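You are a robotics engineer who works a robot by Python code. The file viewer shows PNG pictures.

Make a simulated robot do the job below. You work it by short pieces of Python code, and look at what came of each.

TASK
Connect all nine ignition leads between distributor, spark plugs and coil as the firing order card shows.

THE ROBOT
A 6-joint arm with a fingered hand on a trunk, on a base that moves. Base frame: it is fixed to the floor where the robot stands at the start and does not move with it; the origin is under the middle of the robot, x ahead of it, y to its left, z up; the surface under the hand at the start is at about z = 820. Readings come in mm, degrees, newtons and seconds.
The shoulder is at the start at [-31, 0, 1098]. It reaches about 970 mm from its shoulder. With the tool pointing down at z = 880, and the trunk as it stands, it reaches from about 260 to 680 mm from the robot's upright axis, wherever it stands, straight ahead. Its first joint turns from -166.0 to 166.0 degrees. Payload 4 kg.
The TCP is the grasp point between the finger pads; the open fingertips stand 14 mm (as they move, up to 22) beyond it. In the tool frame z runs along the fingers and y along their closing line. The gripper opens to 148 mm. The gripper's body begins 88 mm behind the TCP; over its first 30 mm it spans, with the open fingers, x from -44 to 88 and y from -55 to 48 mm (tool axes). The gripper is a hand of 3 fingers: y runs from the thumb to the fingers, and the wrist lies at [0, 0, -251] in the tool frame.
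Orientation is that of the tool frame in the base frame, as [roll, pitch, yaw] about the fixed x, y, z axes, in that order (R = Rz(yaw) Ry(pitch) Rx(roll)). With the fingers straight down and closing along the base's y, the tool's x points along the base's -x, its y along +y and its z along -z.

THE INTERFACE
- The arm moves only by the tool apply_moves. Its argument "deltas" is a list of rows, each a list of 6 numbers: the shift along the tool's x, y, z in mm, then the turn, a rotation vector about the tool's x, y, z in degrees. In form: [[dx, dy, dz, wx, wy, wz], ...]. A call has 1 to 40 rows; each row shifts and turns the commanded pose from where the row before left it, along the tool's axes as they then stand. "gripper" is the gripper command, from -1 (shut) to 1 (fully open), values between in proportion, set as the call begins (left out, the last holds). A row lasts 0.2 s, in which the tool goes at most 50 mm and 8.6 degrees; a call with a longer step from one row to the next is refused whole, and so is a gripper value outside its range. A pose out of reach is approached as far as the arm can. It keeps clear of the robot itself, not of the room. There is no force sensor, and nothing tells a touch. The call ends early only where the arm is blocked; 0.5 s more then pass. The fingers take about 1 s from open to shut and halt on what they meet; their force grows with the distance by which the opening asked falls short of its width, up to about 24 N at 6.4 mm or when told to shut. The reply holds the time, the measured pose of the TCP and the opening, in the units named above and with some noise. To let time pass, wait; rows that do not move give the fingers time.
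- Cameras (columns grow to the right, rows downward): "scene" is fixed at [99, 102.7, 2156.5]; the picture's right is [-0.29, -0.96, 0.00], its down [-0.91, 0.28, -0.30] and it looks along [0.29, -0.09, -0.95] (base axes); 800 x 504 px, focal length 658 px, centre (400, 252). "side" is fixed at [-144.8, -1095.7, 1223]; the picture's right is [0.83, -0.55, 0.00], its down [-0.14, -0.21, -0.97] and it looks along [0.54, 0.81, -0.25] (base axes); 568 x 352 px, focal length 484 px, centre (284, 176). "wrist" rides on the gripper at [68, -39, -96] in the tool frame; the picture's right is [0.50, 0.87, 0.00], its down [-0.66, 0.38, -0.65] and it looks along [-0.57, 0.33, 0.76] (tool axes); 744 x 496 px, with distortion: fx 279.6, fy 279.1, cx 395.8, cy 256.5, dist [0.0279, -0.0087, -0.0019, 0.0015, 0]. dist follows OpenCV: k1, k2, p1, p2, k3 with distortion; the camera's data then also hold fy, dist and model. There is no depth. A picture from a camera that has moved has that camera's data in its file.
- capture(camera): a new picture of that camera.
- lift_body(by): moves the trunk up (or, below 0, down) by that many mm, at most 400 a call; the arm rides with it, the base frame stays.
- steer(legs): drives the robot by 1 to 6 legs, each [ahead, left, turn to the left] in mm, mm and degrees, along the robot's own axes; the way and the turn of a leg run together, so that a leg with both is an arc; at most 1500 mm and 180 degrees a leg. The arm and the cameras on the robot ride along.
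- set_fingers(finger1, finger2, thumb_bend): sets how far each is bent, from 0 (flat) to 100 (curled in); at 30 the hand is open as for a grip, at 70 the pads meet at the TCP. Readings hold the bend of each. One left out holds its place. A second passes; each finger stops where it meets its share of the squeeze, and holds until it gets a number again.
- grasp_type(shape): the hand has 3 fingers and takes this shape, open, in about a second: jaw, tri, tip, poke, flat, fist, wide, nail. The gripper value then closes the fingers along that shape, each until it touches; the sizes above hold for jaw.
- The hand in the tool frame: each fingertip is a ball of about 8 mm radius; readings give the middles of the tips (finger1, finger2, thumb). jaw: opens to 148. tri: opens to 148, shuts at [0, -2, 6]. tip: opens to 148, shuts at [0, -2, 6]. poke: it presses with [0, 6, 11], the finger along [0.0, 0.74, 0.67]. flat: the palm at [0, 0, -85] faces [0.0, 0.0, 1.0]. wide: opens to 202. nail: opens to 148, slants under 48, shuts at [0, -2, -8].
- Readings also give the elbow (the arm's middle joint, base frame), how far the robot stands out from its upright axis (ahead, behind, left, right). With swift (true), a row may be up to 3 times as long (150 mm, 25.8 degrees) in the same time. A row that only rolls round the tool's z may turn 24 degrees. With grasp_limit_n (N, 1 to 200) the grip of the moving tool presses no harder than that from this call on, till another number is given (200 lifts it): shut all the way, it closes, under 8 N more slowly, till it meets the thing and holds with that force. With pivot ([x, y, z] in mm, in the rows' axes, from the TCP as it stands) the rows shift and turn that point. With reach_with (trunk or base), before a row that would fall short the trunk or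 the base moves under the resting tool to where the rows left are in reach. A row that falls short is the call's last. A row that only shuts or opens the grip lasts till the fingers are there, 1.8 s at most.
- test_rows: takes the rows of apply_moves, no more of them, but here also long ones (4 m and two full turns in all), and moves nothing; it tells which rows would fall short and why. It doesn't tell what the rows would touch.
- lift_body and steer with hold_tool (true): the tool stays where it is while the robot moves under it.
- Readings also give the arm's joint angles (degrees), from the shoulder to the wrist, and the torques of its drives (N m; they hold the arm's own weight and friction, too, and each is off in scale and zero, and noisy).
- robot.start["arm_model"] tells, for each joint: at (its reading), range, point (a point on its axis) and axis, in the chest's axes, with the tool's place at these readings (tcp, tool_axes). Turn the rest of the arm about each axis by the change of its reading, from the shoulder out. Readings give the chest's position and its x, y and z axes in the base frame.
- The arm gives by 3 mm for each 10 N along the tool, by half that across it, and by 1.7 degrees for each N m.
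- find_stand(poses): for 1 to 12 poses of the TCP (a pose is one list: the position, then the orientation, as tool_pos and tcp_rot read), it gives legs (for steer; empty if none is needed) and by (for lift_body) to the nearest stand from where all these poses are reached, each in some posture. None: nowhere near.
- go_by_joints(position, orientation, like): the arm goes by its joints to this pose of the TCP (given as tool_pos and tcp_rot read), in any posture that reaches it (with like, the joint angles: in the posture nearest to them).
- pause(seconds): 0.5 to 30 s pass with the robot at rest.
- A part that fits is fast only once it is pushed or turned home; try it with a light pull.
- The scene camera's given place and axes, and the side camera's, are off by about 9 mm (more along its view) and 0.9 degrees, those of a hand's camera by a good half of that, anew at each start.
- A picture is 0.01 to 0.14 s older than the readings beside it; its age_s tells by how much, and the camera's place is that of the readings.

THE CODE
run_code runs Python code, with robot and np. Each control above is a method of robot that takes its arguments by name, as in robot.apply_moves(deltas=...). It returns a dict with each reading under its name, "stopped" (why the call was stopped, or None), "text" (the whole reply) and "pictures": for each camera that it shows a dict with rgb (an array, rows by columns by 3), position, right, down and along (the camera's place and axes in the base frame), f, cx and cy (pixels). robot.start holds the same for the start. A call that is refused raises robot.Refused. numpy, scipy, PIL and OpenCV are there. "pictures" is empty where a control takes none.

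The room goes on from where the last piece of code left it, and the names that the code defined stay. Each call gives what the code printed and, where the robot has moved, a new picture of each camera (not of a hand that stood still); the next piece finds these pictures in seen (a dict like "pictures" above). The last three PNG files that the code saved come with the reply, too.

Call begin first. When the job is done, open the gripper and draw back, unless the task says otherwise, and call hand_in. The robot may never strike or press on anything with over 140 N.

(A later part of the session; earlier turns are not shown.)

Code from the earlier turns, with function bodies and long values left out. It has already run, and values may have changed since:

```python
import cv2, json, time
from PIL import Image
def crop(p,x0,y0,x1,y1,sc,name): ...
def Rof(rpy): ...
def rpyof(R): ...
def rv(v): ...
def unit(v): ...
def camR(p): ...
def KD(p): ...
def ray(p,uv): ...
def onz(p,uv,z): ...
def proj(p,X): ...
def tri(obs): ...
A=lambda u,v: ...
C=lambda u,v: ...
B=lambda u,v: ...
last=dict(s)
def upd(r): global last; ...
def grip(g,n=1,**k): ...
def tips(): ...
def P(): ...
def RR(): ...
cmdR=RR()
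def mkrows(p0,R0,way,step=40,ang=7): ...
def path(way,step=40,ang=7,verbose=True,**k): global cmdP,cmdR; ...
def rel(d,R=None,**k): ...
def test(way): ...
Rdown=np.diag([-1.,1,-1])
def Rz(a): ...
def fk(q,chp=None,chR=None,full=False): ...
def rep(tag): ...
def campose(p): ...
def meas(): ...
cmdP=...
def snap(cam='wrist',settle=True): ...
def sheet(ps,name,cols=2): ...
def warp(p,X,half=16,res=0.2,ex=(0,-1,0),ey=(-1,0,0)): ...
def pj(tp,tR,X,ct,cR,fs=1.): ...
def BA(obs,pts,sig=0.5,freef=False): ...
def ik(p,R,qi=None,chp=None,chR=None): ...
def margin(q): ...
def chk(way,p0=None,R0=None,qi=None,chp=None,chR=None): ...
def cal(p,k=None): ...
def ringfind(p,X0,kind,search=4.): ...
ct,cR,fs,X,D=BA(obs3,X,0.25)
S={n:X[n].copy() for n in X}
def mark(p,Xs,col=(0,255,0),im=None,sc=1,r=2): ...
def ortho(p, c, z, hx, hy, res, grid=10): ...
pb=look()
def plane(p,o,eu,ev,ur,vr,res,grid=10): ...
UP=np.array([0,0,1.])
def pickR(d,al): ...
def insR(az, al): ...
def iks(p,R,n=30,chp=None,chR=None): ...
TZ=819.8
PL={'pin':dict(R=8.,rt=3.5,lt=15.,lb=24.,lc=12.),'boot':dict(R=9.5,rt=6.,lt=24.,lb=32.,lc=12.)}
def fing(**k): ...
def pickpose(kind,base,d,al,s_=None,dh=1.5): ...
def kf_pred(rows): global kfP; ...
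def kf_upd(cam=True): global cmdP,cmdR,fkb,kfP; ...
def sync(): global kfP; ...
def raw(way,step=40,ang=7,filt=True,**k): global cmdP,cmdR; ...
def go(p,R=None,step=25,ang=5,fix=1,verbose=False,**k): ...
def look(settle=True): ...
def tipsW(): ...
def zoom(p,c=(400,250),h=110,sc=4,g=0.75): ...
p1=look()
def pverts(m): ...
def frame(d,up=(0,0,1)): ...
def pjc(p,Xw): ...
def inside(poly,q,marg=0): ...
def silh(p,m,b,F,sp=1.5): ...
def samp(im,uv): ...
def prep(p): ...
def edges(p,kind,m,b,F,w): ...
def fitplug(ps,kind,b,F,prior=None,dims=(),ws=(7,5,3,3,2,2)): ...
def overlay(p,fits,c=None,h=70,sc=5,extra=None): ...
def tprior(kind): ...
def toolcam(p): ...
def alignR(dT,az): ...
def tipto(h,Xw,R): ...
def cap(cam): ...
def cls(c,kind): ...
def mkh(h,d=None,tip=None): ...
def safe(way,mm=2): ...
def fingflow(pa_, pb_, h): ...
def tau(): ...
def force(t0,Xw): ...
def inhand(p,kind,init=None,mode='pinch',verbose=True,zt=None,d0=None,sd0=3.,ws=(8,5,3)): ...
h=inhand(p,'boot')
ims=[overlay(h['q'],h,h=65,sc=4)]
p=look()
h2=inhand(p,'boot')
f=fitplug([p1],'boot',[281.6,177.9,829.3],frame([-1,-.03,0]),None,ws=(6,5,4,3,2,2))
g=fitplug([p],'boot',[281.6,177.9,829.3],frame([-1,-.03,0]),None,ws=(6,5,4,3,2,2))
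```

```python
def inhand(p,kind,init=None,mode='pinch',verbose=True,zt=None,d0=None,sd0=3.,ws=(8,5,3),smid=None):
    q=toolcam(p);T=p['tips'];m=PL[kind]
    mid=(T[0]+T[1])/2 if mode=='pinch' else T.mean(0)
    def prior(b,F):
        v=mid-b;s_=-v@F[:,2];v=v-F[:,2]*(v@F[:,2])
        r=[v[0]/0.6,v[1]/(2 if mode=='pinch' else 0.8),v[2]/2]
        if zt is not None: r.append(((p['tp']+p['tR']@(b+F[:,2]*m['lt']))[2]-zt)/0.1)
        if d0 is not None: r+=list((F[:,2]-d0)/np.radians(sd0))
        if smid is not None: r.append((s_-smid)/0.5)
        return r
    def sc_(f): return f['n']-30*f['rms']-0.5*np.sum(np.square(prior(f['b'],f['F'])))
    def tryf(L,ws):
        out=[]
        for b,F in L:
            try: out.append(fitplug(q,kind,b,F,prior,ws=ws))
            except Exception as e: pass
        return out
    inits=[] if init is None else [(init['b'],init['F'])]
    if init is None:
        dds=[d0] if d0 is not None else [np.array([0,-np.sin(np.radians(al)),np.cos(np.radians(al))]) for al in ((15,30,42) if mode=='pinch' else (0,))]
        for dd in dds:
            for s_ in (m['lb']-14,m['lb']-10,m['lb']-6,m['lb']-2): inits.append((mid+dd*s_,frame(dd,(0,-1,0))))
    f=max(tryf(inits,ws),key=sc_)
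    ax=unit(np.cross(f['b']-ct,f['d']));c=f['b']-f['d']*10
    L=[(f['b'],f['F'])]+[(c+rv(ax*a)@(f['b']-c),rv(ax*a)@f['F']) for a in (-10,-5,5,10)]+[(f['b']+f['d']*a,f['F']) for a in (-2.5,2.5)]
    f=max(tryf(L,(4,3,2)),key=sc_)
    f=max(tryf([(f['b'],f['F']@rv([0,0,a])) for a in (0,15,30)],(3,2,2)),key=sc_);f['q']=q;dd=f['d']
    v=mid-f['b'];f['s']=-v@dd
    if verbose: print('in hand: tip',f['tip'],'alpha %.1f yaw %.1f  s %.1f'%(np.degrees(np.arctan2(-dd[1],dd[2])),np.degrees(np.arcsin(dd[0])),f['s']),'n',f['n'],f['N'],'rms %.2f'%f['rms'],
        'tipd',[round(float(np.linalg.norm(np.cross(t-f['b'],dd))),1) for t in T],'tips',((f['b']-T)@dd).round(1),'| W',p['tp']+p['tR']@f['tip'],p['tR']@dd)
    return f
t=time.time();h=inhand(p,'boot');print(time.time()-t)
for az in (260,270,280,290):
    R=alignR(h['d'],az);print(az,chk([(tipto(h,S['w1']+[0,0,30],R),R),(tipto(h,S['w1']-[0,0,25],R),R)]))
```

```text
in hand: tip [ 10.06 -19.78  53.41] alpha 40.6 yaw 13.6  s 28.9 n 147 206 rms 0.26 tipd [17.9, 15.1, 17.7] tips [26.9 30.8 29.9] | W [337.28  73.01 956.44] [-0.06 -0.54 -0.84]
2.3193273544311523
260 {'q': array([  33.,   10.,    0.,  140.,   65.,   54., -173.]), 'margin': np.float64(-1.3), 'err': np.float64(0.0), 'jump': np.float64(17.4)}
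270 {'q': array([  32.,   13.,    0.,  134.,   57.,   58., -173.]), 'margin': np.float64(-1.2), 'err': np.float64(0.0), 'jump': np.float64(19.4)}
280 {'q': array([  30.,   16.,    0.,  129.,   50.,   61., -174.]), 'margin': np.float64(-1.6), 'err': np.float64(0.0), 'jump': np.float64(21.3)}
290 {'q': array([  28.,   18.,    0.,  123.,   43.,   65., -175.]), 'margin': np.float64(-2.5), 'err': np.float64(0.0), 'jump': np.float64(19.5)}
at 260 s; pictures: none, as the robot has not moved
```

```python
for az in (300,315,330,345,360):
    R=alignR(h['d'],az);print(az,chk([(tipto(h,S['w1']+[0,0,30],R),R),(tipto(h,S['w1']-[0,0,25],R),R)]))
chp0=np.array(last['chest position']);chR0=np.array(last['chest axes']).T
for off in ([-100,0,0],[0,-100,0],[0,100,0],[0,0,-80],[0,0,60]):
  for az in (250,280):
    R=alignR(h['d'],az);print(off,az,iks(tipto(h,S['w1']-[0,0,25],R),R,6,chp0+off,chR0))
```

```text
300 {'q': array([  25.,   21.,    0.,  118.,   37.,   69., -176.]), 'margin': np.float64(-4.0), 'err': np.float64(0.0), 'jump': np.float64(18.2)}
315 {'q': array([  20.,   24.,    0.,  111.,   29.,   75., -179.]), 'margin': np.float64(-7.1), 'err': np.float64(0.0), 'jump': np.float64(15.8)}
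330 {'q': array([  16.,   27.,    0.,  105.,   22.,   79., -183.]), 'margin': np.float64(-11.2), 'err': np.float64(0.0), 'jump': np.float64(14.3)}
345 {'q': array([  10.,   29.,    0.,  100.,   15.,   83., -188.]), 'margin': np.float64(-16.2), 'err': np.float64(0.0), 'jump': np.float64(13.2)}
360 {'q': array([   5.,   30.,    0.,   98.,    8.,   85., -194.]), 'margin': np.float64(-21.9), 'err': np.float64(0.0), 'jump': np.float64(12.3)}
[-100, 0, 0] 250 [(array([  25.,   15.,    0.,  130.,   74.,   48., -162.]), 10), (array([  25.,   15.,    0.,  130., -106.,  -48.,   18.]), 17)]
[-100, 0, 0] 280 [(array([  24.,   24.,    0.,  111.,   50.,   64., -163.]), 9), (array([  24.,   24.,    0.,  111., -130.,  -64.,   17.]), 34)]
[0, -100, 0] 250 [(array([  13.,    2.,    0.,  152.,   94.,   41., -175.]), -5), (array([ 13.,   2.,   0., 152., -86., -41.,   5.]), -5)]
[0, -100, 0] 280 [(array([  15.,   11.,    0.,  136.,   60.,   53., -170.]), 2), (array([  15.,   11.,    0.,  136., -120.,  -53.,   10.]), 11)]
[0, 100, 0] 250 [(array([  48.,   15.,    0.,  134., -119.,  -58.,    7.]), 13), (array([  48.,   15.,    0.,  134.,   61.,   58., -173.]), -1)]
[0, 100, 0] 280 [(array([  42.,   23.,    0.,  118., -139.,  -70.,    4.]), 25), (array([  42.,   23.,    0.,  118.,   41.,   70., -176.]), -4)]
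[0, 0, -80] 250 [(array([  35.,   -6.,    0.,  142.,   61.,   57., -155.]), 5), (array([  35.,   -6.,    0.,  142., -119.,  -57.,   25.]), 5)]
[0, 0, -80] 280 [(array([  31.,    6.,    0.,  126.,   45.,   71., -163.]), 9), (array([  31.,    6.,    0.,  126., -135.,  -71.,   17.]), 21)]
[0, 0, 60] 250 [(array([ 33.,  19.,   0., 146., -94., -47., -10.]), 1), (array([ 33.,  19.,   0., 146.,  86.,  47., 170.]), 1)]
[0, 0, 60] 280 [(array([  29.,   25.,    0.,  129., -125.,  -56.,   -2.]), 18), (array([ 29.,  25.,   0., 129.,  55.,  56., 178.]), -6)]
at 260 s; pictures: none, as the robot has not moved
```

```python
r=upd(robot.steer(legs=[[-100,0,0]],hold_tool=True));print(r['text']);sync()
R=alignR(h['d'],265);safe([(tipto(h,S['w1']+[0,0,30],R),R),(tipto(h,S['w1']-[0,0,25],R),R)])
go(tipto(h,S['w1']+[0,60,30],R),R,step=8,ang=3,fix=0)
p=look();h=inhand(p,'boot',h);R=alignR(h['d'],265)
go(tipto(h,S['w1']+[0,0,10],R),R,step=5,ang=2,fix=2,verbose=True)
def localize(p,names=None,verbose=True):
    out=[]
    for n in (names or S):
        v=S[n]-p['position'];dd=np.linalg.norm(v)
        if v@p['along']/dd<0.55 or -v[2]/dd<0.4 or dd>(260 if n[0]=='w' else 200): continue
        uv=proj(p,S[n])[0]
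        if not(20<uv[0]<724 and 20<uv[1]<476): continue
        Xf,qual,a=ringfind(p,S[n],'w' if n[0]=='w' else 't',3.)
        if qual>0.7 and a>1: out.append((n,Xf,qual))
    if len(out)<2: 
        if verbose: print('rings',[(n,(Xf-S[n])[:2]) for n,Xf,_ in out])
        return None
    A=np.eye(3)/1.0**2*0.04;b=np.zeros(3)
    for n,Xf,_ in out:
        dv=unit(Xf-p['position']);M=np.eye(3)-np.outer(dv,dv);A=A+M;b=b+M@(S[n]-Xf)
    dlt=np.linalg.solve(A,b)
    if verbose: print('rings',[(n,(Xf-S[n])[:2]) for n,Xf,_ in out],'-> true minus believed',dlt)
    return dlt
p=look();localize(p)
Image.fromarray(overlay(toolcam(p),h,h=90,sc=4,extra=w2t(p,circ(S['w1'],6.5)))).save('a.png')
```

```text
time: 262.6
tool_pos: [340.6, 84.9, 1012.6]
tcp_rot: [172.1, 8.2, -173.5]
finger_gap: 5.9
shape: fingers
bend: [62.0, 65.0, 75.0]
fingertips: [[13.1, 13.0, 12.1], [-12.5, 4.0, 10.1], [0.3, 0.4, 1.2]]
joint angles: [-6.7, 8.4, 0.0, 111.3, 9.9, 43.7, -97.3]
joint torques: [0.17, -11.39, -0.22, -4.66, 0.27, -0.18, -0.06]
elbow: [20.6, 10.0, 1446.8]
trunk travel left (down, up): [-250.0, 67.0]
robot x, y, heading: [-95.2, -1.4, -0.1]
stands out: [481.0, 293.0, 350.0, 260.0]
chest position: [-157.5, 0.3, 1103.7]
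chest axes: [[0.9881, -0.0016, -0.1541], [0.0016, 1.0, 0.0], [0.1541, -0.0003, 0.9881]]
in hand: tip [ 17.28 -36.3   29.26] alpha 73.1 yaw 18.7  s 27.3 n 126 230 rms 0.23 tipd [12.9, 15.5, 16.3] tips [27.  27.6 22.7] | W [302.17  34.28 961.23] [-0.17 -0.5  -0.85]
['out of reach, approached as far as the arm can: row 16 (row 16: joint 6 at its end (1 is at the shoulder); short by 5.0 mm and 2.0 degrees)']
Traceback (most recent call last):
  File "code36", line 6, in <module>
    go(tipto(h,S['w1']+[0,0,10],R),R,step=5,ang=2,fix=2,verbose=True)
    ~~^^^^^^^^^^^^^^^^^^^^^^^^^^^^^^^^^^^^^^^^^^^^^^^^^^^^^^^^^^^^^^^
  File "code17", line 34, in go
    if not raw([(p,R)],step,ang,**k): raise RuntimeError('move failed at %s q %s'%(P(),last['joint angles']))
                                      ^^^^^^^^^^^^^^^^^^^^^^^^^^^^^^^^^^^^^^^^^^^^^^^^^^^^^^^^^^^^^^^^^^^^^^^
RuntimeError: move failed at [321.   -5.5 988.2] q [30.2, 31.5, 0.0, 112.1, 66.3, 83.1, -172.6]
at 269 s; pictures: scene, wrist, side
```

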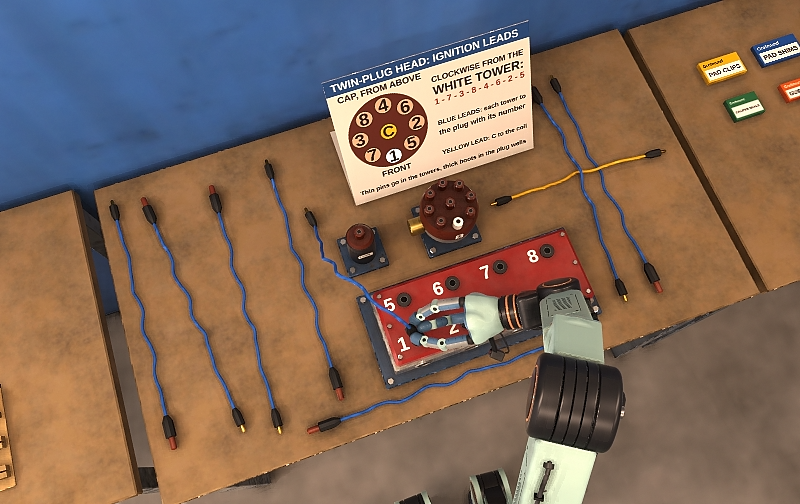

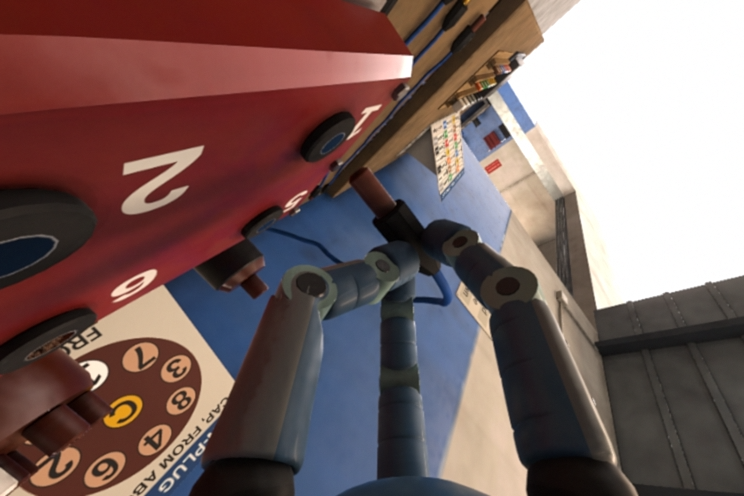

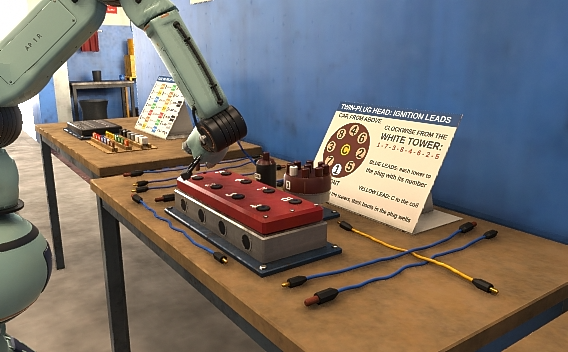

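```python
print(last['joint torques'])
way=[(cmdP+[0,0,60],rv([20,0,0])@cmdR),([330,120,1030],pickR([-1,-.3],75)),([330,245,950],pickR([-1,0],68))]
print(safe(way,-1.5))
for w in way: go(*w,step=10,ang=3,fix=0)
p=look();h=inhand(p,'boot',h)
Image.fromarray(overlay(h['q'],h,h=70,sc=4)).save('a.png')
```

```text
[1.71, -13.88, -0.24, -2.66, 0.62, 1.07, -0.07]
{'q': array([-25.,  37.,   0.,  77.,   6.,  78.,  23.]), 'margin': np.float64(-0.1), 'err': np.float64(0.0), 'jump': np.float64(14.0)}
in hand: tip [ 21.46 -33.13  31.51] alpha 76.1 yaw 27.2  s 26.6 n 149 223 rms 0.23 tipd [17.5, 17.3, 21.4] tips [25.9 27.2 21.4] | W [288.76 266.76 934.28] [-0.88  0.46  0.12]
at 284 s; pictures: scene, wrist, side, a.png
```

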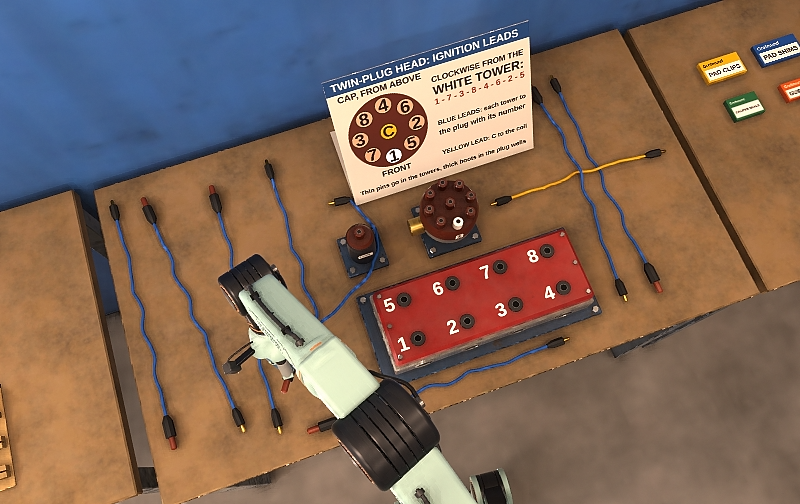

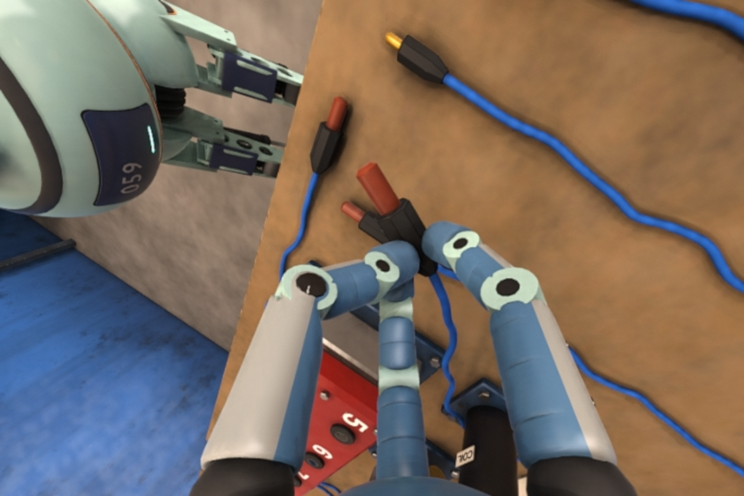

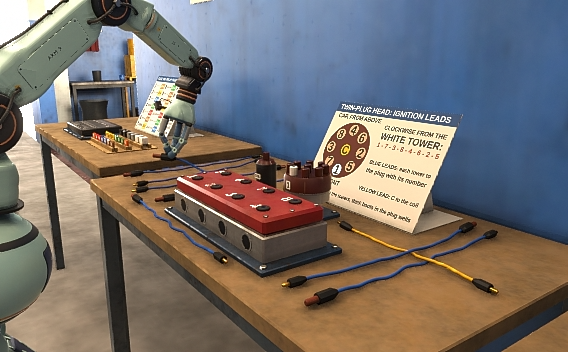

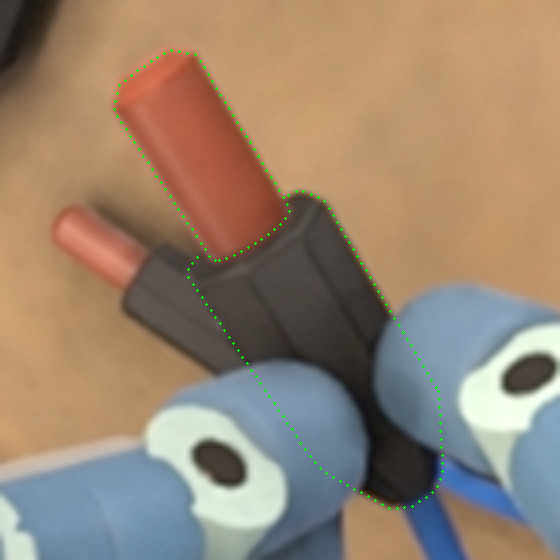

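```python
R=Rz(25)@cmdR;dW=R@h['d'];ax=unit(np.cross(dW,-UP));R=rv(ax*np.degrees(np.arcsin(dW[2])))@R;print(R@h['d'],R[:,2])
tp_=np.array([310,250,TZ+9.5+3])-R@h['b'];print((tp_+tips()@R.T))
safe([(tp_+[0,0,40],R),(tp_,R)])
go(tp_+[0,0,40],R,step=10,fix=0);go(tp_+[0,0,1],R,step=3,fix=0)
grip(-0.45,3)
go(cmdP+[0,0,60],None,step=10,fix=0)
upd(robot.grasp_type(shape='jaw'))
go([360,250,930],Rz(-90)@Rdown,fix=2);p=look()
Image.fromarray(ortho(p,(340,230),TZ+9.5,90,90,0.25,20)).save('a.png')
```

```text
[-1.    0.04 -0.  ] [-0.22 -0.16 -0.96]
[[336.55 264.5  840.05]
 [336.73 238.13 845.89]
 [331.41 249.84 853.67]]
at 296 s; pictures: scene, wrist, side, a.png
```

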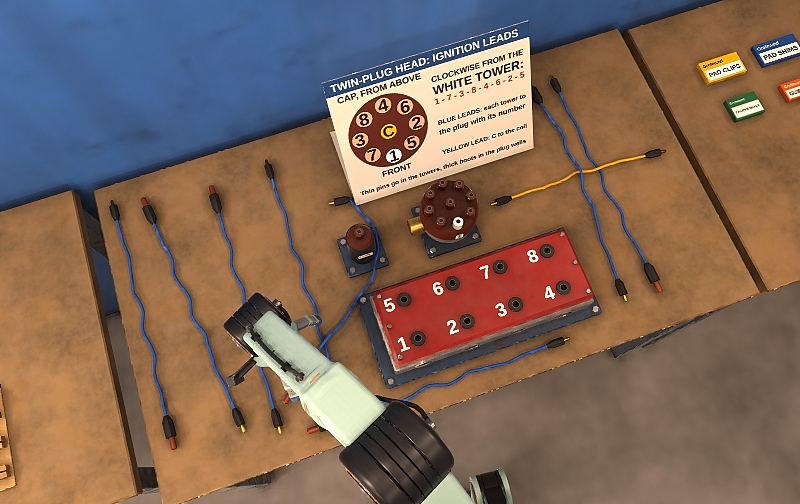

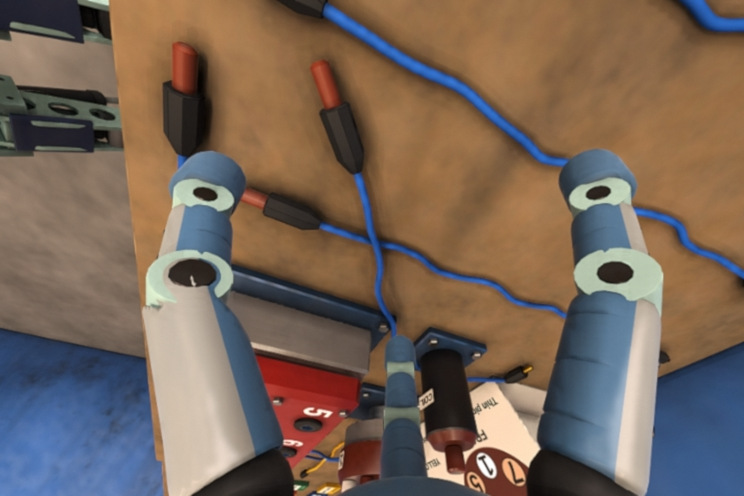

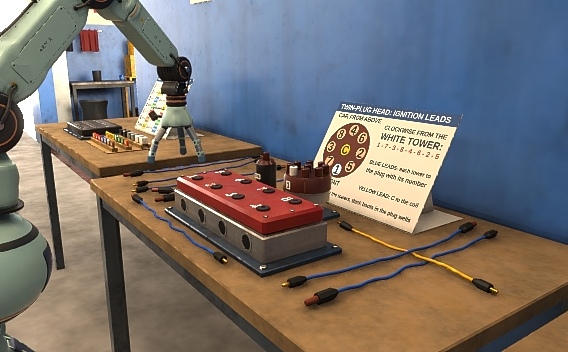

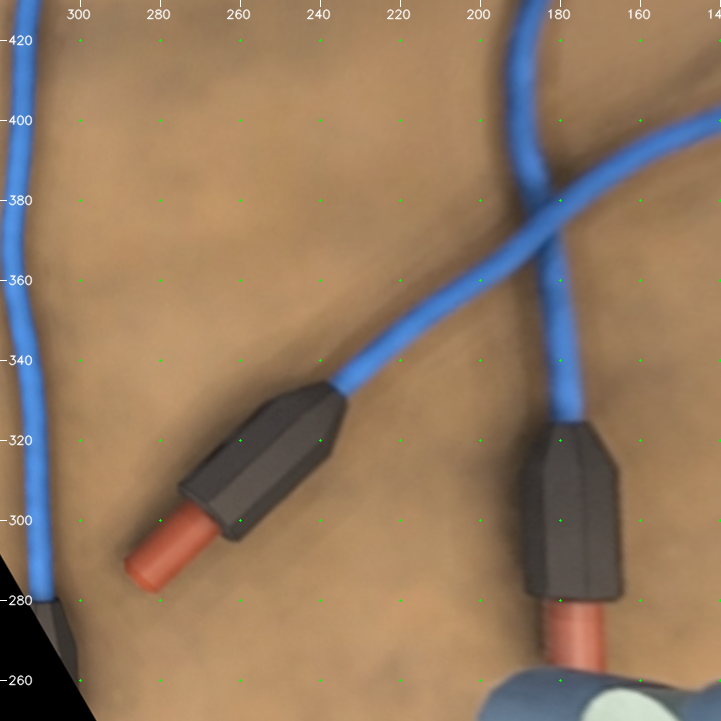

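```python
def ontable(ps,kind,base,d,verbose=True,z=None,loose=False):
    m=PL[kind];z=TZ if z is None else z;best=None
    pr=lambda b,F:[(b[2]-z-m['R'])/(1.5 if loose else 0.4),F[2,2]/(0.08 if loose else 0.015)]
    for a in (0,22.5):
        f=fitplug(ps,kind,[base[0],base[1],z+m['R']],frame([d[0],d[1],0])@rv([0,0,a]),pr,ws=(7,5,4,3,2,2))
        if best is None or f['n']-30*f['rms']>best['n']-30*best['rms']: best=f
    f=best;roll=(np.degrees(np.arcsin(np.clip(f['F'][2,0],-1,1)))+22.5)%45-22.5
    if verbose: print('on table',f['b'],f['d'],'roll %.0f'%roll,f['n'],f['N'],'%.2f'%f['rms'])
    return f
def descend(p1,R,Xc,step=1.5,fmax=4.,verbose=False,t0=None,filt=False):
    # short steps toward p1, stop when the felt force passes fmax
    p0=cmdP.copy();n=max(1,int(np.ceil(np.linalg.norm(p1-p0)/step)));t0=tau() if t0 is None else t0;F=np.zeros(3)
    for i in range(1,n+1):
        if not raw([(p0+(p1-p0)*i/n,R)],step*2,1,filt=filt): raise RuntimeError('blocked')
        F=force(t0,Xc)
        if verbose: print(' left %.1f'%(np.linalg.norm(p1-cmdP)),F)
        if np.linalg.norm(F)>fmax: return False,F
    return True,F
f=ontable(p,'boot',(302,268),(-.69,.72))
al=37;pp,Rp=pickpose('boot',f['b'],f['d'],al,s_=23,dh=1.5)
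print(safe([(pp+[0,0,100],Rp),(pp,Rp)]))
grip(-0.55,2)
go(pp+[0,0,100],Rp,fix=0);go(pp+[0,0,25],Rp,step=10,fix=0);go(pp+[0,0,13],Rp,step=3,fix=1);p=look()
f=ontable(p,'boot',f['b'],f['d']);ims=[overlay(p,f,h=65,sc=4)]
pp,Rp=pickpose('boot',f['b'],f['d'],al,s_=23,dh=1.5)
go(pp+[0,0,9],Rp,step=2,fix=0);go(pp+[0,0,7],Rp,step=2,fix=0)
print(descend(pp,Rp,pp,verbose=True),tipsW())
grip(-1,1);print(last['fingertips'],last['bend'],tipsW())
p=look();f=ontable(p,'boot',f['b'],f['d'],loose=True);h=inhand(p,'boot',d0=p['tR'].T@f['d'],sd0=10);ims.append(overlay(h['q'],h,h=65,sc=4))
sheet(ims,'a.png')
```

```text
on table [301.11 269.09 829.26] [-0.69  0.72 -0.02] roll -3 191 199 0.20
{'q': array([-10.,  53.,   0.,  80.,  42.,  78.,  33.]), 'margin': np.float64(31.3), 'err': np.float64(0.0), 'jump': np.float64(5.2)}
on table [301.39 269.82 829.1 ] [-0.69  0.73 -0.02] roll 1 129 195 0.19
 left 5.9 [-0.7   0.54 -0.46]
 left 4.4 [-0.54  0.52 -0.41]
 left 3.0 [-0.57  0.74 -0.16]
 left 1.5 [-0.68  0.51 -0.35]
 left 0.0 [-0.2   0.13  0.06]
(True, array([-0.2 ,  0.13,  0.06])) [[333.77 267.17 828.78]
 [303.01 237.7  828.6 ]
 [303.22 268.47 859.07]]
[[14.9, 7.1, 4.0], [-13.9, 7.1, 4.7], [0.2, -5.5, 3.8]] [66.0, 66.0, 69.0] [[327.86 263.52 834.48]
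 [306.56 244.13 834.05]
 [312.08 258.81 844.66]]
on table [302.34 267.55 828.55] [-0.68  0.73 -0.06] roll 3 88 205 0.17
in hand: tip [  0.13 -13.54  42.35] alpha 32.3 yaw -0.0  s 19.5 n 85 207 rms 0.20 tipd [15.0, 14.3, 13.8] tips [19.8 19.1 13.2] | W [287.39 284.6  828.09] [-0.69  0.72 -0.08]
at 313 s; pictures: scene, wrist, side, a.png
```

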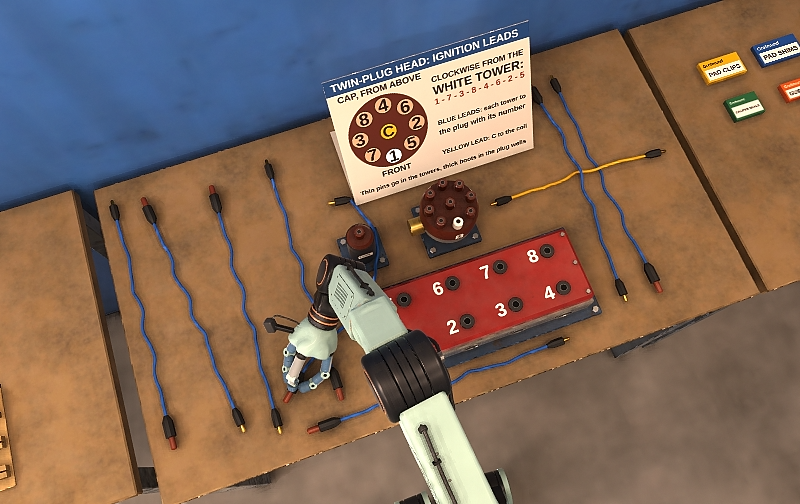

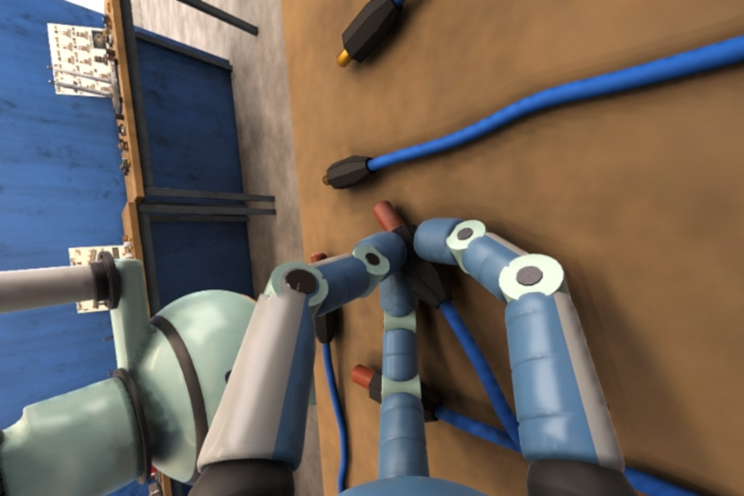

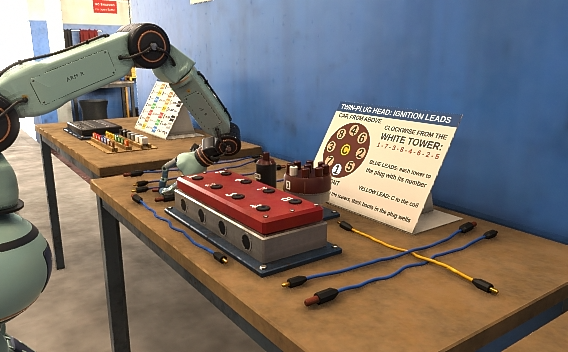

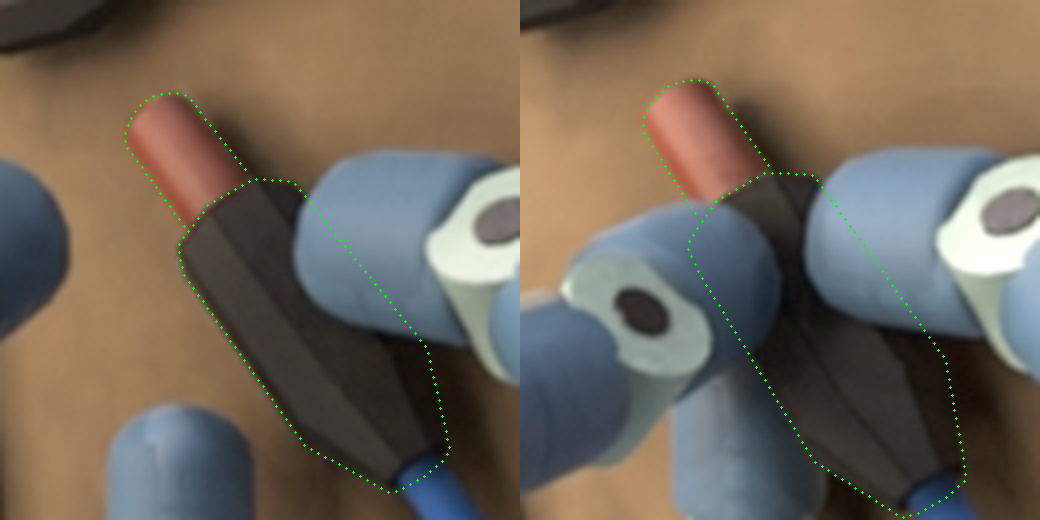

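```python
ims=[]
for dz in (5,20):
    go(cmdP+[0,0,dz],None,step=2.5,fix=0);p=look();print(last['fingertips'],last['bend']);h=inhand(p,'boot',h);ims.append(overlay(h['q'],h,h=65,sc=4))
sheet(ims,'a.png')
```

```text
[[14.6, 8.2, 5.6], [-13.9, 7.1, 4.7], [0.2, -5.5, 3.8]] [66.0, 66.0, 69.0]
in hand: tip [  0.05 -12.96  42.9 ] alpha 32.0 yaw -0.2  s 19.2 n 73 207 rms 0.20 tipd [14.5, 14.5, 14.4] tips [19.2 19.3 13.4] | W [287.   285.29 832.14] [-0.69  0.72 -0.08]
[[14.6, 8.2, 5.6], [-13.9, 7.1, 4.7], [0.2, -5.5, 3.8]] [66.0, 66.0, 69.0]
in hand: tip [ -0.46 -12.54  43.78] alpha 31.9 yaw 0.5  s 19.8 n 114 204 rms 0.24 tipd [15.7, 13.6, 15.2] tips [19.5 20.  14. ] | W [286.7  285.58 850.39] [-0.68  0.73 -0.08]
at 316 s; pictures: scene, wrist, side, a.png
```

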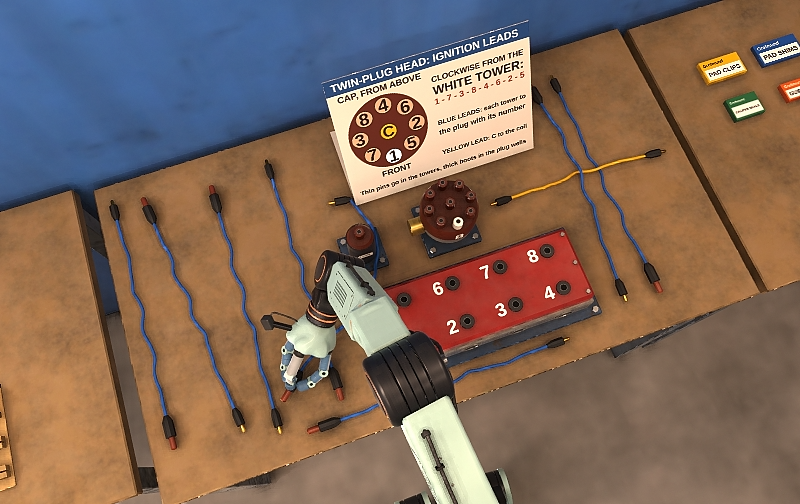

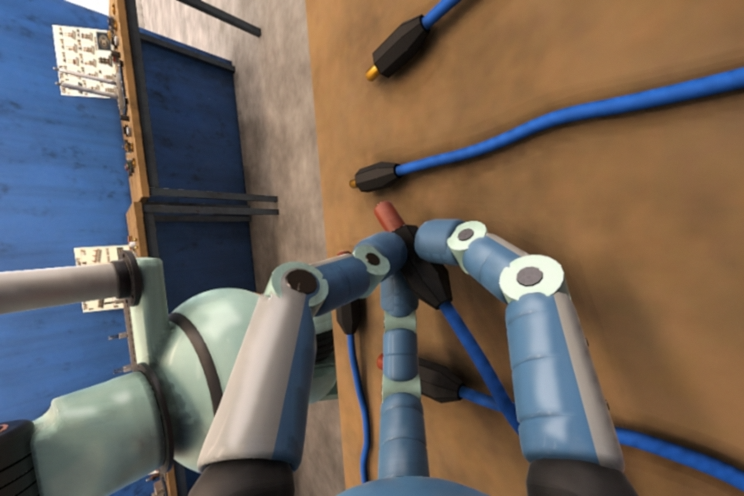

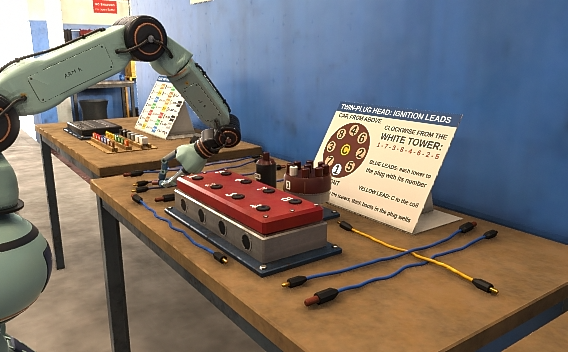

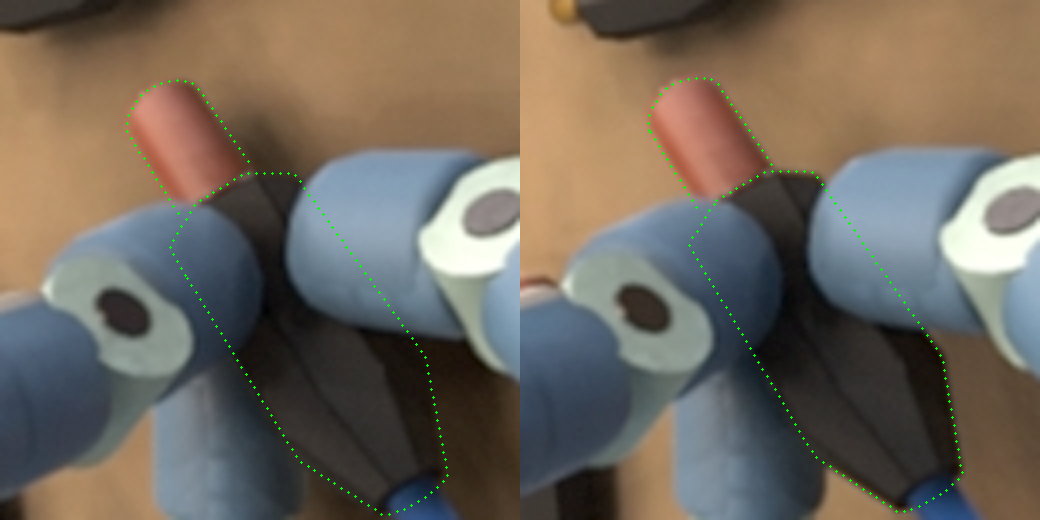

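```python
Ra=pickR([-.3,1],37)
for R1 in (Ra,pickR([0,1],30),pickR([0.5,1],30)):
    print(chk([([350,220,1000],Ra),([480,90,1150],R1),([520,90,1300],R1),([480,300,1300],R1)]))
```

```text
{'q': array([-10.,  53.,   0.,   1.,  56., 109., 108.]), 'margin': np.float64(-6.8), 'err': np.float64(61.6), 'jump': np.float64(24.0)}
{'q': array([ -9.,  63.,   0., -21.,  60., 103., 127.]), 'margin': np.float64(-22.6), 'err': np.float64(12.9), 'jump': np.float64(24.0)}
{'q': array([-13.,  13.,   0.,  76.,  55.,  52., 105.]), 'margin': np.float64(37.6), 'err': np.float64(0.0), 'jump': np.float64(7.2)}
at 316 s; pictures: none, as the robot has not moved
```

```python
R1=pickR([0.6,1],30)
way=[([340,230,980],Ra),([470,120,1100],R1),([520,110,1300],R1)]
print(safe(way))
for w in way: go(*w,step=15,ang=3,fix=0)
p=look();h2=inhand(p,'boot',h);Image.fromarray(overlay(toolcam(p),h,h=65,sc=4)).save('a.png')
```

```text
{'q': array([ 9., 16.,  0., 70., 61., 68., 96.]), 'margin': np.float64(38.3), 'err': np.float64(0.0), 'jump': np.float64(7.4)}
in hand: tip [ -0.44 -12.03  43.4 ] alpha 31.8 yaw -0.1  s 19.0 n 116 205 rms 0.24 tipd [15.2, 14.1, 14.3] tips [19.1 18.9 13.8] | W [ 542.31  147.34 1289.39] [0.52 0.85 0.03]
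at 327 s; pictures: scene, wrist, side, a.png
```

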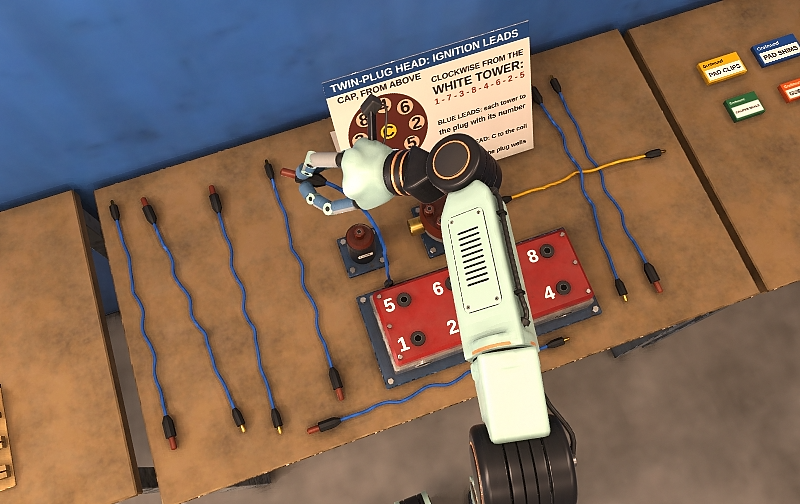

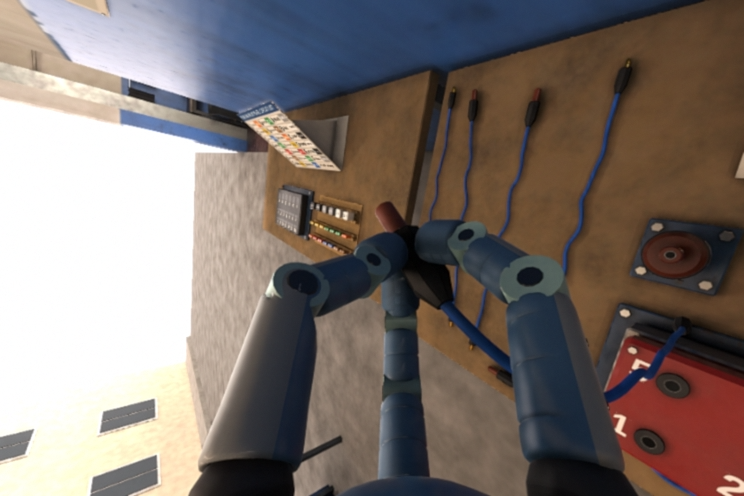

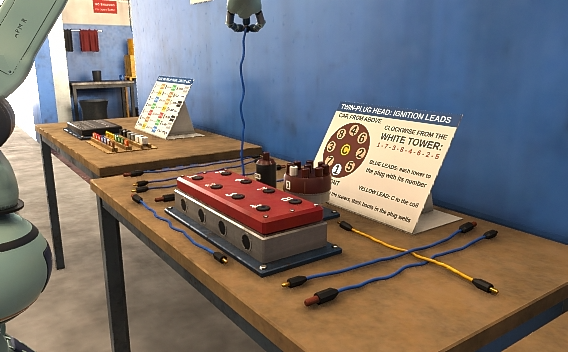

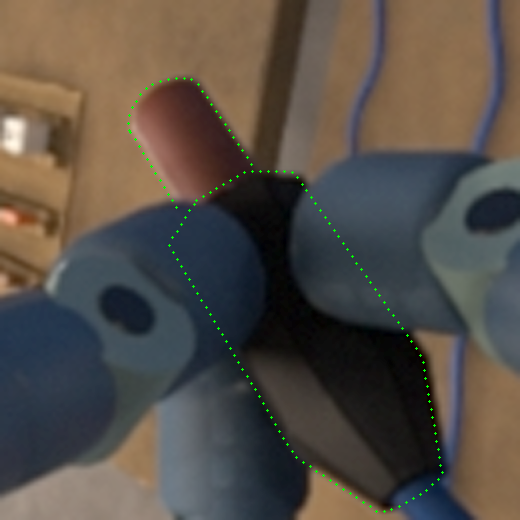

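```python
way=[([510,330,1310],R1),([470,260,1300],insR(80,32)),([470,250,1290],insR(130,32)),([480,240,1290],insR(180,32)),([500,210,1280],insR(230,32))]
print(chk(way))
for k in range(1,6): print(chk(way[:k]))
```

```text
{'q': array([-13.,  60.,   0., -29.,  19., 113., -26.]), 'margin': np.float64(-39.0), 'err': np.float64(124.1), 'jump': np.float64(24.0)}
{'q': array([-17.,  17.,   0.,  68.,  49.,  48., 115.]), 'margin': np.float64(50.3), 'err': np.float64(0.0), 'jump': np.float64(3.8)}
{'q': array([-36.,  49.,   0.,   8., -29., 133., 122.]), 'margin': np.float64(-18.4), 'err': np.float64(124.1), 'jump': np.float64(24.0)}
{'q': array([-39.,  46.,   0.,   8., -40., 112.,  70.]), 'margin': np.float64(-18.4), 'err': np.float64(124.1), 'jump': np.float64(24.0)}
{'q': array([-31.,  61.,   0., -33., -21., 114.,  15.]), 'margin': np.float64(-35.4), 'err': np.float64(124.1), 'jump': np.float64(24.0)}
{'q': array([-13.,  60.,   0., -29.,  19., 113., -26.]), 'margin': np.float64(-39.0), 'err': np.float64(124.1), 'jump': np.float64(24.0)}
at 327 s; pictures: none, as the robot has not moved
```

```python
way=[([520,330,1310],R1),([600,345,1300],R1),([600,345,1265],R1),([500,270,1170],pickR([0.1,1],32)),([420,190,1080],insR(120,32)),([400,140,1060],insR(175,32)),([370,90,1040],insR(235,32))]
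for k in range(1,8): print(chk(way[:k]))
```

```text
{'q': array([-17.,  19.,   0.,  65.,  48.,  49., 116.]), 'margin': np.float64(50.2), 'err': np.float64(0.0), 'jump': np.float64(3.8)}
{'q': array([-16.,  40.,   0.,  30.,  42.,  59., 128.]), 'margin': np.float64(28.1), 'err': np.float64(0.0), 'jump': np.float64(21.4)}
{'q': array([-16.,  37.,   0.,  42.,  46.,  53., 120.]), 'margin': np.float64(28.1), 'err': np.float64(0.0), 'jump': np.float64(21.4)}
{'q': array([-6., 31.,  0., 67., 60., 72., 82.]), 'margin': np.float64(28.1), 'err': np.float64(0.0), 'jump': np.float64(21.4)}
{'q': array([-34.,  26.,   0.,  80., -39.,  74., 107.]), 'margin': np.float64(28.1), 'err': np.float64(0.0), 'jump': np.float64(21.4)}
{'q': array([-23.,   6.,   0., 114., -38.,  28.,  57.]), 'margin': np.float64(28.1), 'err': np.float64(0.0), 'jump': np.float64(21.4)}
{'q': array([  3.,   7.,   0., 116.,  45.,  40., -91.]), 'margin': np.float64(27.5), 'err': np.float64(0.0), 'jump': np.float64(24.8)}
at 327 s; pictures: none, as the robot has not moved
```

```python
for w in way: go(*w,step=15,ang=3,fix=0)
p=look();h2=inhand(p,'boot',h);Image.fromarray(overlay(toolcam(p),h,h=65,sc=4)).save('a.png');print(last['fingertips'])
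```

```text
in hand: tip [ -1.64 -11.88  44.86] alpha 33.1 yaw -2.5  s 20.4 n 115 202 rms 0.25 tipd [16.4, 13.8, 16.1] tips [21.  19.7 14.6] | W [380.03 101.96 997.26] [ 0.03 -0.05 -1.  ]
[[14.7, 5.6, 3.7], [-12.3, 7.3, 4.9], [-0.3, -4.4, 4.0]]
at 355 s; pictures: scene, wrist, side, a.png
```

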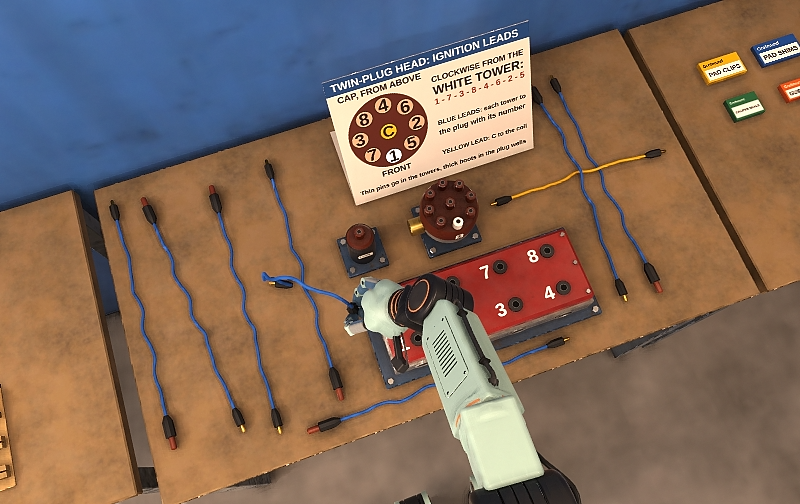

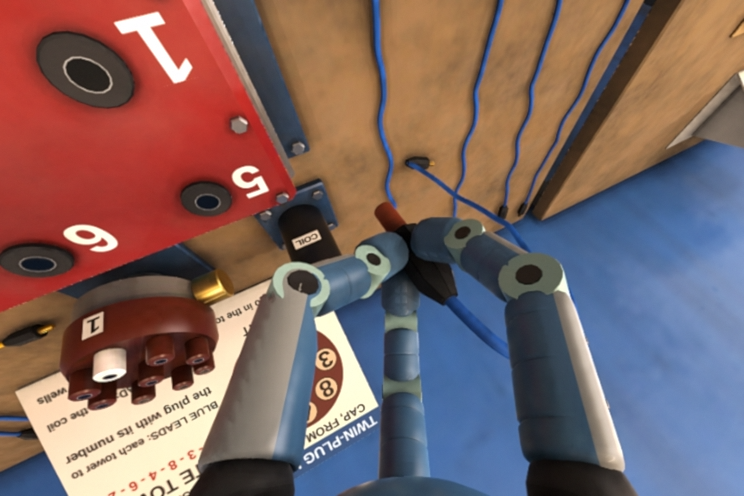

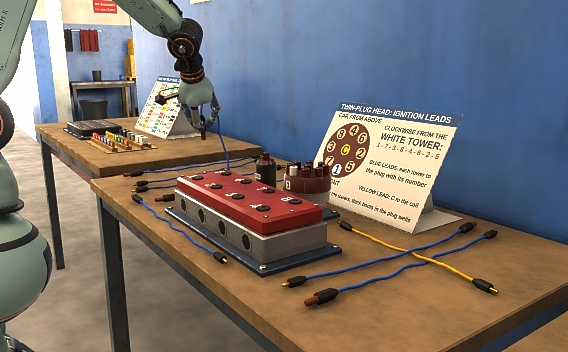

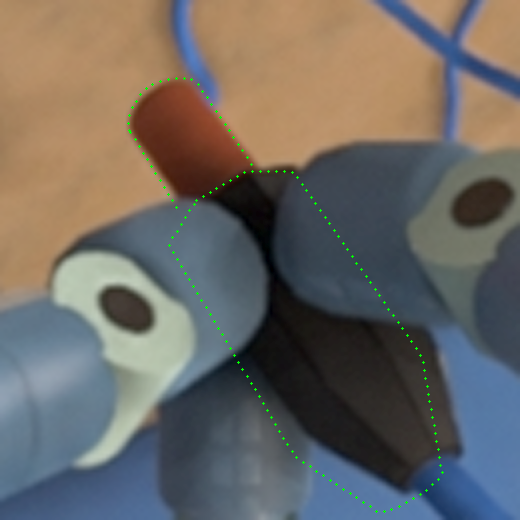

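```python
def inhand(p,kind,init=None,mode='pinch',verbose=True,zt=None,d0=None,sd0=3.,ws=(8,5,3),smid=None):
    q=toolcam(p);T=p['tips'];m=PL[kind]
    mid=(T[0]+T[1])/2 if mode=='pinch' else T.mean(0)
    def prior(b,F):
        dd=F[:,2];v=mid-b;s_=-v@dd;v=v-dd*(v@dd)
        ds=np.linalg.norm(np.cross(T-b,dd),axis=1)
        if mode=='pinch': r=[(ds[0]-ds[1])/1.0,np.linalg.norm(v)/8,(ds[2]-m['R']-5.3)/1.5]
        else: r=list(v/0.6)
        if zt is not None: r.append(((p['tp']+p['tR']@(b+dd*m['lt']))[2]-zt)/0.1)
        if d0 is not None: r+=list((dd-d0)/np.radians(sd0))
        if smid is not None: r.append((s_-smid)/0.5)
        return r
    def sc_(f): return f['n']-30*f['rms']-0.5*np.sum(np.square(prior(f['b'],f['F'])))
    def tryf(L,ws):
        out=[]
        for b,F in L:
            try: out.append(fitplug(q,kind,b,F,prior,ws=ws))
            except Exception as e: pass
        return out
    inits=[] if init is None else [(init['b'],init['F'])]
    if init is None:
        dds=[d0] if d0 is not None else [np.array([0,-np.sin(np.radians(al)),np.cos(np.radians(al))]) for al in ((20,32,44) if mode=='pinch' else (0,))]
        for dd in dds:
            for s_ in (m['lb']-14,m['lb']-10,m['lb']-6,m['lb']-2): inits.append((mid+dd*s_+([0,2,1] if mode=='pinch' else 0),frame(dd,(0,-1,0))))
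    f=max(tryf(inits,ws),key=sc_)
    ax=unit(np.cross(f['b']-ct,f['d']));c=f['b']-f['d']*10;vr=unit(f['b']-ct)
    L=[(f['b'],f['F'])]+[(c+rv(ax*a)@(f['b']-c),rv(ax*a)@f['F']) for a in (-10,-5,5,10)]+[(f['b']+f['d']*a,f['F']) for a in (-2.5,2.5)]+[(f['b'],rv(vr*a)@f['F']) for a in (-5,5)]
    f=max(tryf(L,(4,3,2)),key=sc_)
    f=max(tryf([(f['b'],f['F']@rv([0,0,a])) for a in (0,15,30)],(3,2,2)),key=sc_);f['q']=q;dd=f['d']
    v=mid-f['b'];f['s']=-v@dd;f['al']=np.degrees(np.arctan2(-dd[1],dd[2]));f['yaw']=np.degrees(np.arcsin(dd[0]));f['off']=(v-dd*(v@dd))
    if verbose: print('in hand: tip',f['tip'],'al %.1f yaw %.1f s %.1f'%(f['al'],f['yaw'],f['s']),'off',f['off'].round(1),'n',f['n'],f['N'],'rms %.2f'%f['rms'],
        'tipd',[round(float(np.linalg.norm(np.cross(t-f['b'],dd))),1) for t in T],'| W',p['tp']+p['tR']@f['tip'],p['tR']@dd)
    return f
h=inhand(p,'boot',h);ims=[overlay(h['q'],h,h=65,sc=4)]
assert 15<h['al']<46
R=alignR(h['d'],245);safe([(tipto(h,S['w1']+[0,0,30],R),R),(tipto(h,S['w1']-[0,0,25],R),R)])
go(tipto(h,S['w1']+[0,0,35],R),R,step=10,ang=3,fix=0)
go(tipto(h,S['w1']+[0,0,8],R),R,step=4,ang=2,fix=2,verbose=True)
def localize(p,names=None,verbose=True):
    out=[]
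    for n in (names or S):
        v=S[n]-p['position'];dd=np.linalg.norm(v)
        if v@p['along']/dd<0.55 or -v[2]/dd<0.3 or dd>(260 if n[0]=='w' else 200): continue
        uv=proj(p,S[n])[0]
        if not(20<uv[0]<724 and 20<uv[1]<476): continue
        Xf,qual,a=ringfind(p,S[n],'w' if n[0]=='w' else 't',3.)
        if qual>0.65 and a>1: out.append((n,Xf,qual))
    A=np.eye(3)*0.1;b=np.zeros(3)
    for n,Xf,_ in out:
        dv=unit(Xf-p['position']);M=np.eye(3)-np.outer(dv,dv);A=A+M;b=b+M@(S[n]-Xf)
    dlt=np.linalg.solve(A,b)
    if verbose: print('rings',[(n,(Xf-S[n])[:2].round(1).tolist()) for n,Xf,_ in out],'-> true minus believed',dlt)
    return dlt
p=look();localize(p);h2=inhand(p,'boot',h)
ims.append(overlay(toolcam(p),h,h=65,sc=4,extra=w2t(p,circ(S['w1'],6.5))));sheet(ims,'a.png')
```

```text
in hand: tip [ -1.29 -12.13  44.1 ] al 33.1 yaw -3.2 s 19.9 off [ 0.  -5.2 -3.4] n 113 203 rms 0.22 tipd [15.3, 14.4, 15.5] | W [379.39 101.67 997.78] [ 0.04 -0.06 -1.  ]
at [310.95 -10.79 976.39] err [ 0.14 -0.17  0.13] sd 0.28 fkb [0.12 0.62 0.97] q [20.4, 13.2, 0.0, 119.8, 49.1, 51.5, -120.5]
rings [('w1', [-0.9, 0.1]), ('w2', [-0.9, 0.7])] -> true minus believed [ 0.29 -0.44  0.52]
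in hand: tip [ -2.39 -12.39  44.76] al 32.9 yaw -3.5 s 20.5 off [ 1.3 -5.3 -3.3] n 111 201 rms 0.25 tipd [17.0, 13.6, 15.4] | W [316.46   2.06 932.04] [-0.  0. -1.]
Traceback (most recent call last):
  File "code46", line 56, in <module>
    ims.append(overlay(toolcam(p),h,h=65,sc=4,extra=w2t(p,circ(S['w1'],6.5))));sheet(ims,'a.png')
                                                    ^^^
NameError: name 'w2t' is not defined
at 363 s; pictures: scene, wrist, side
```

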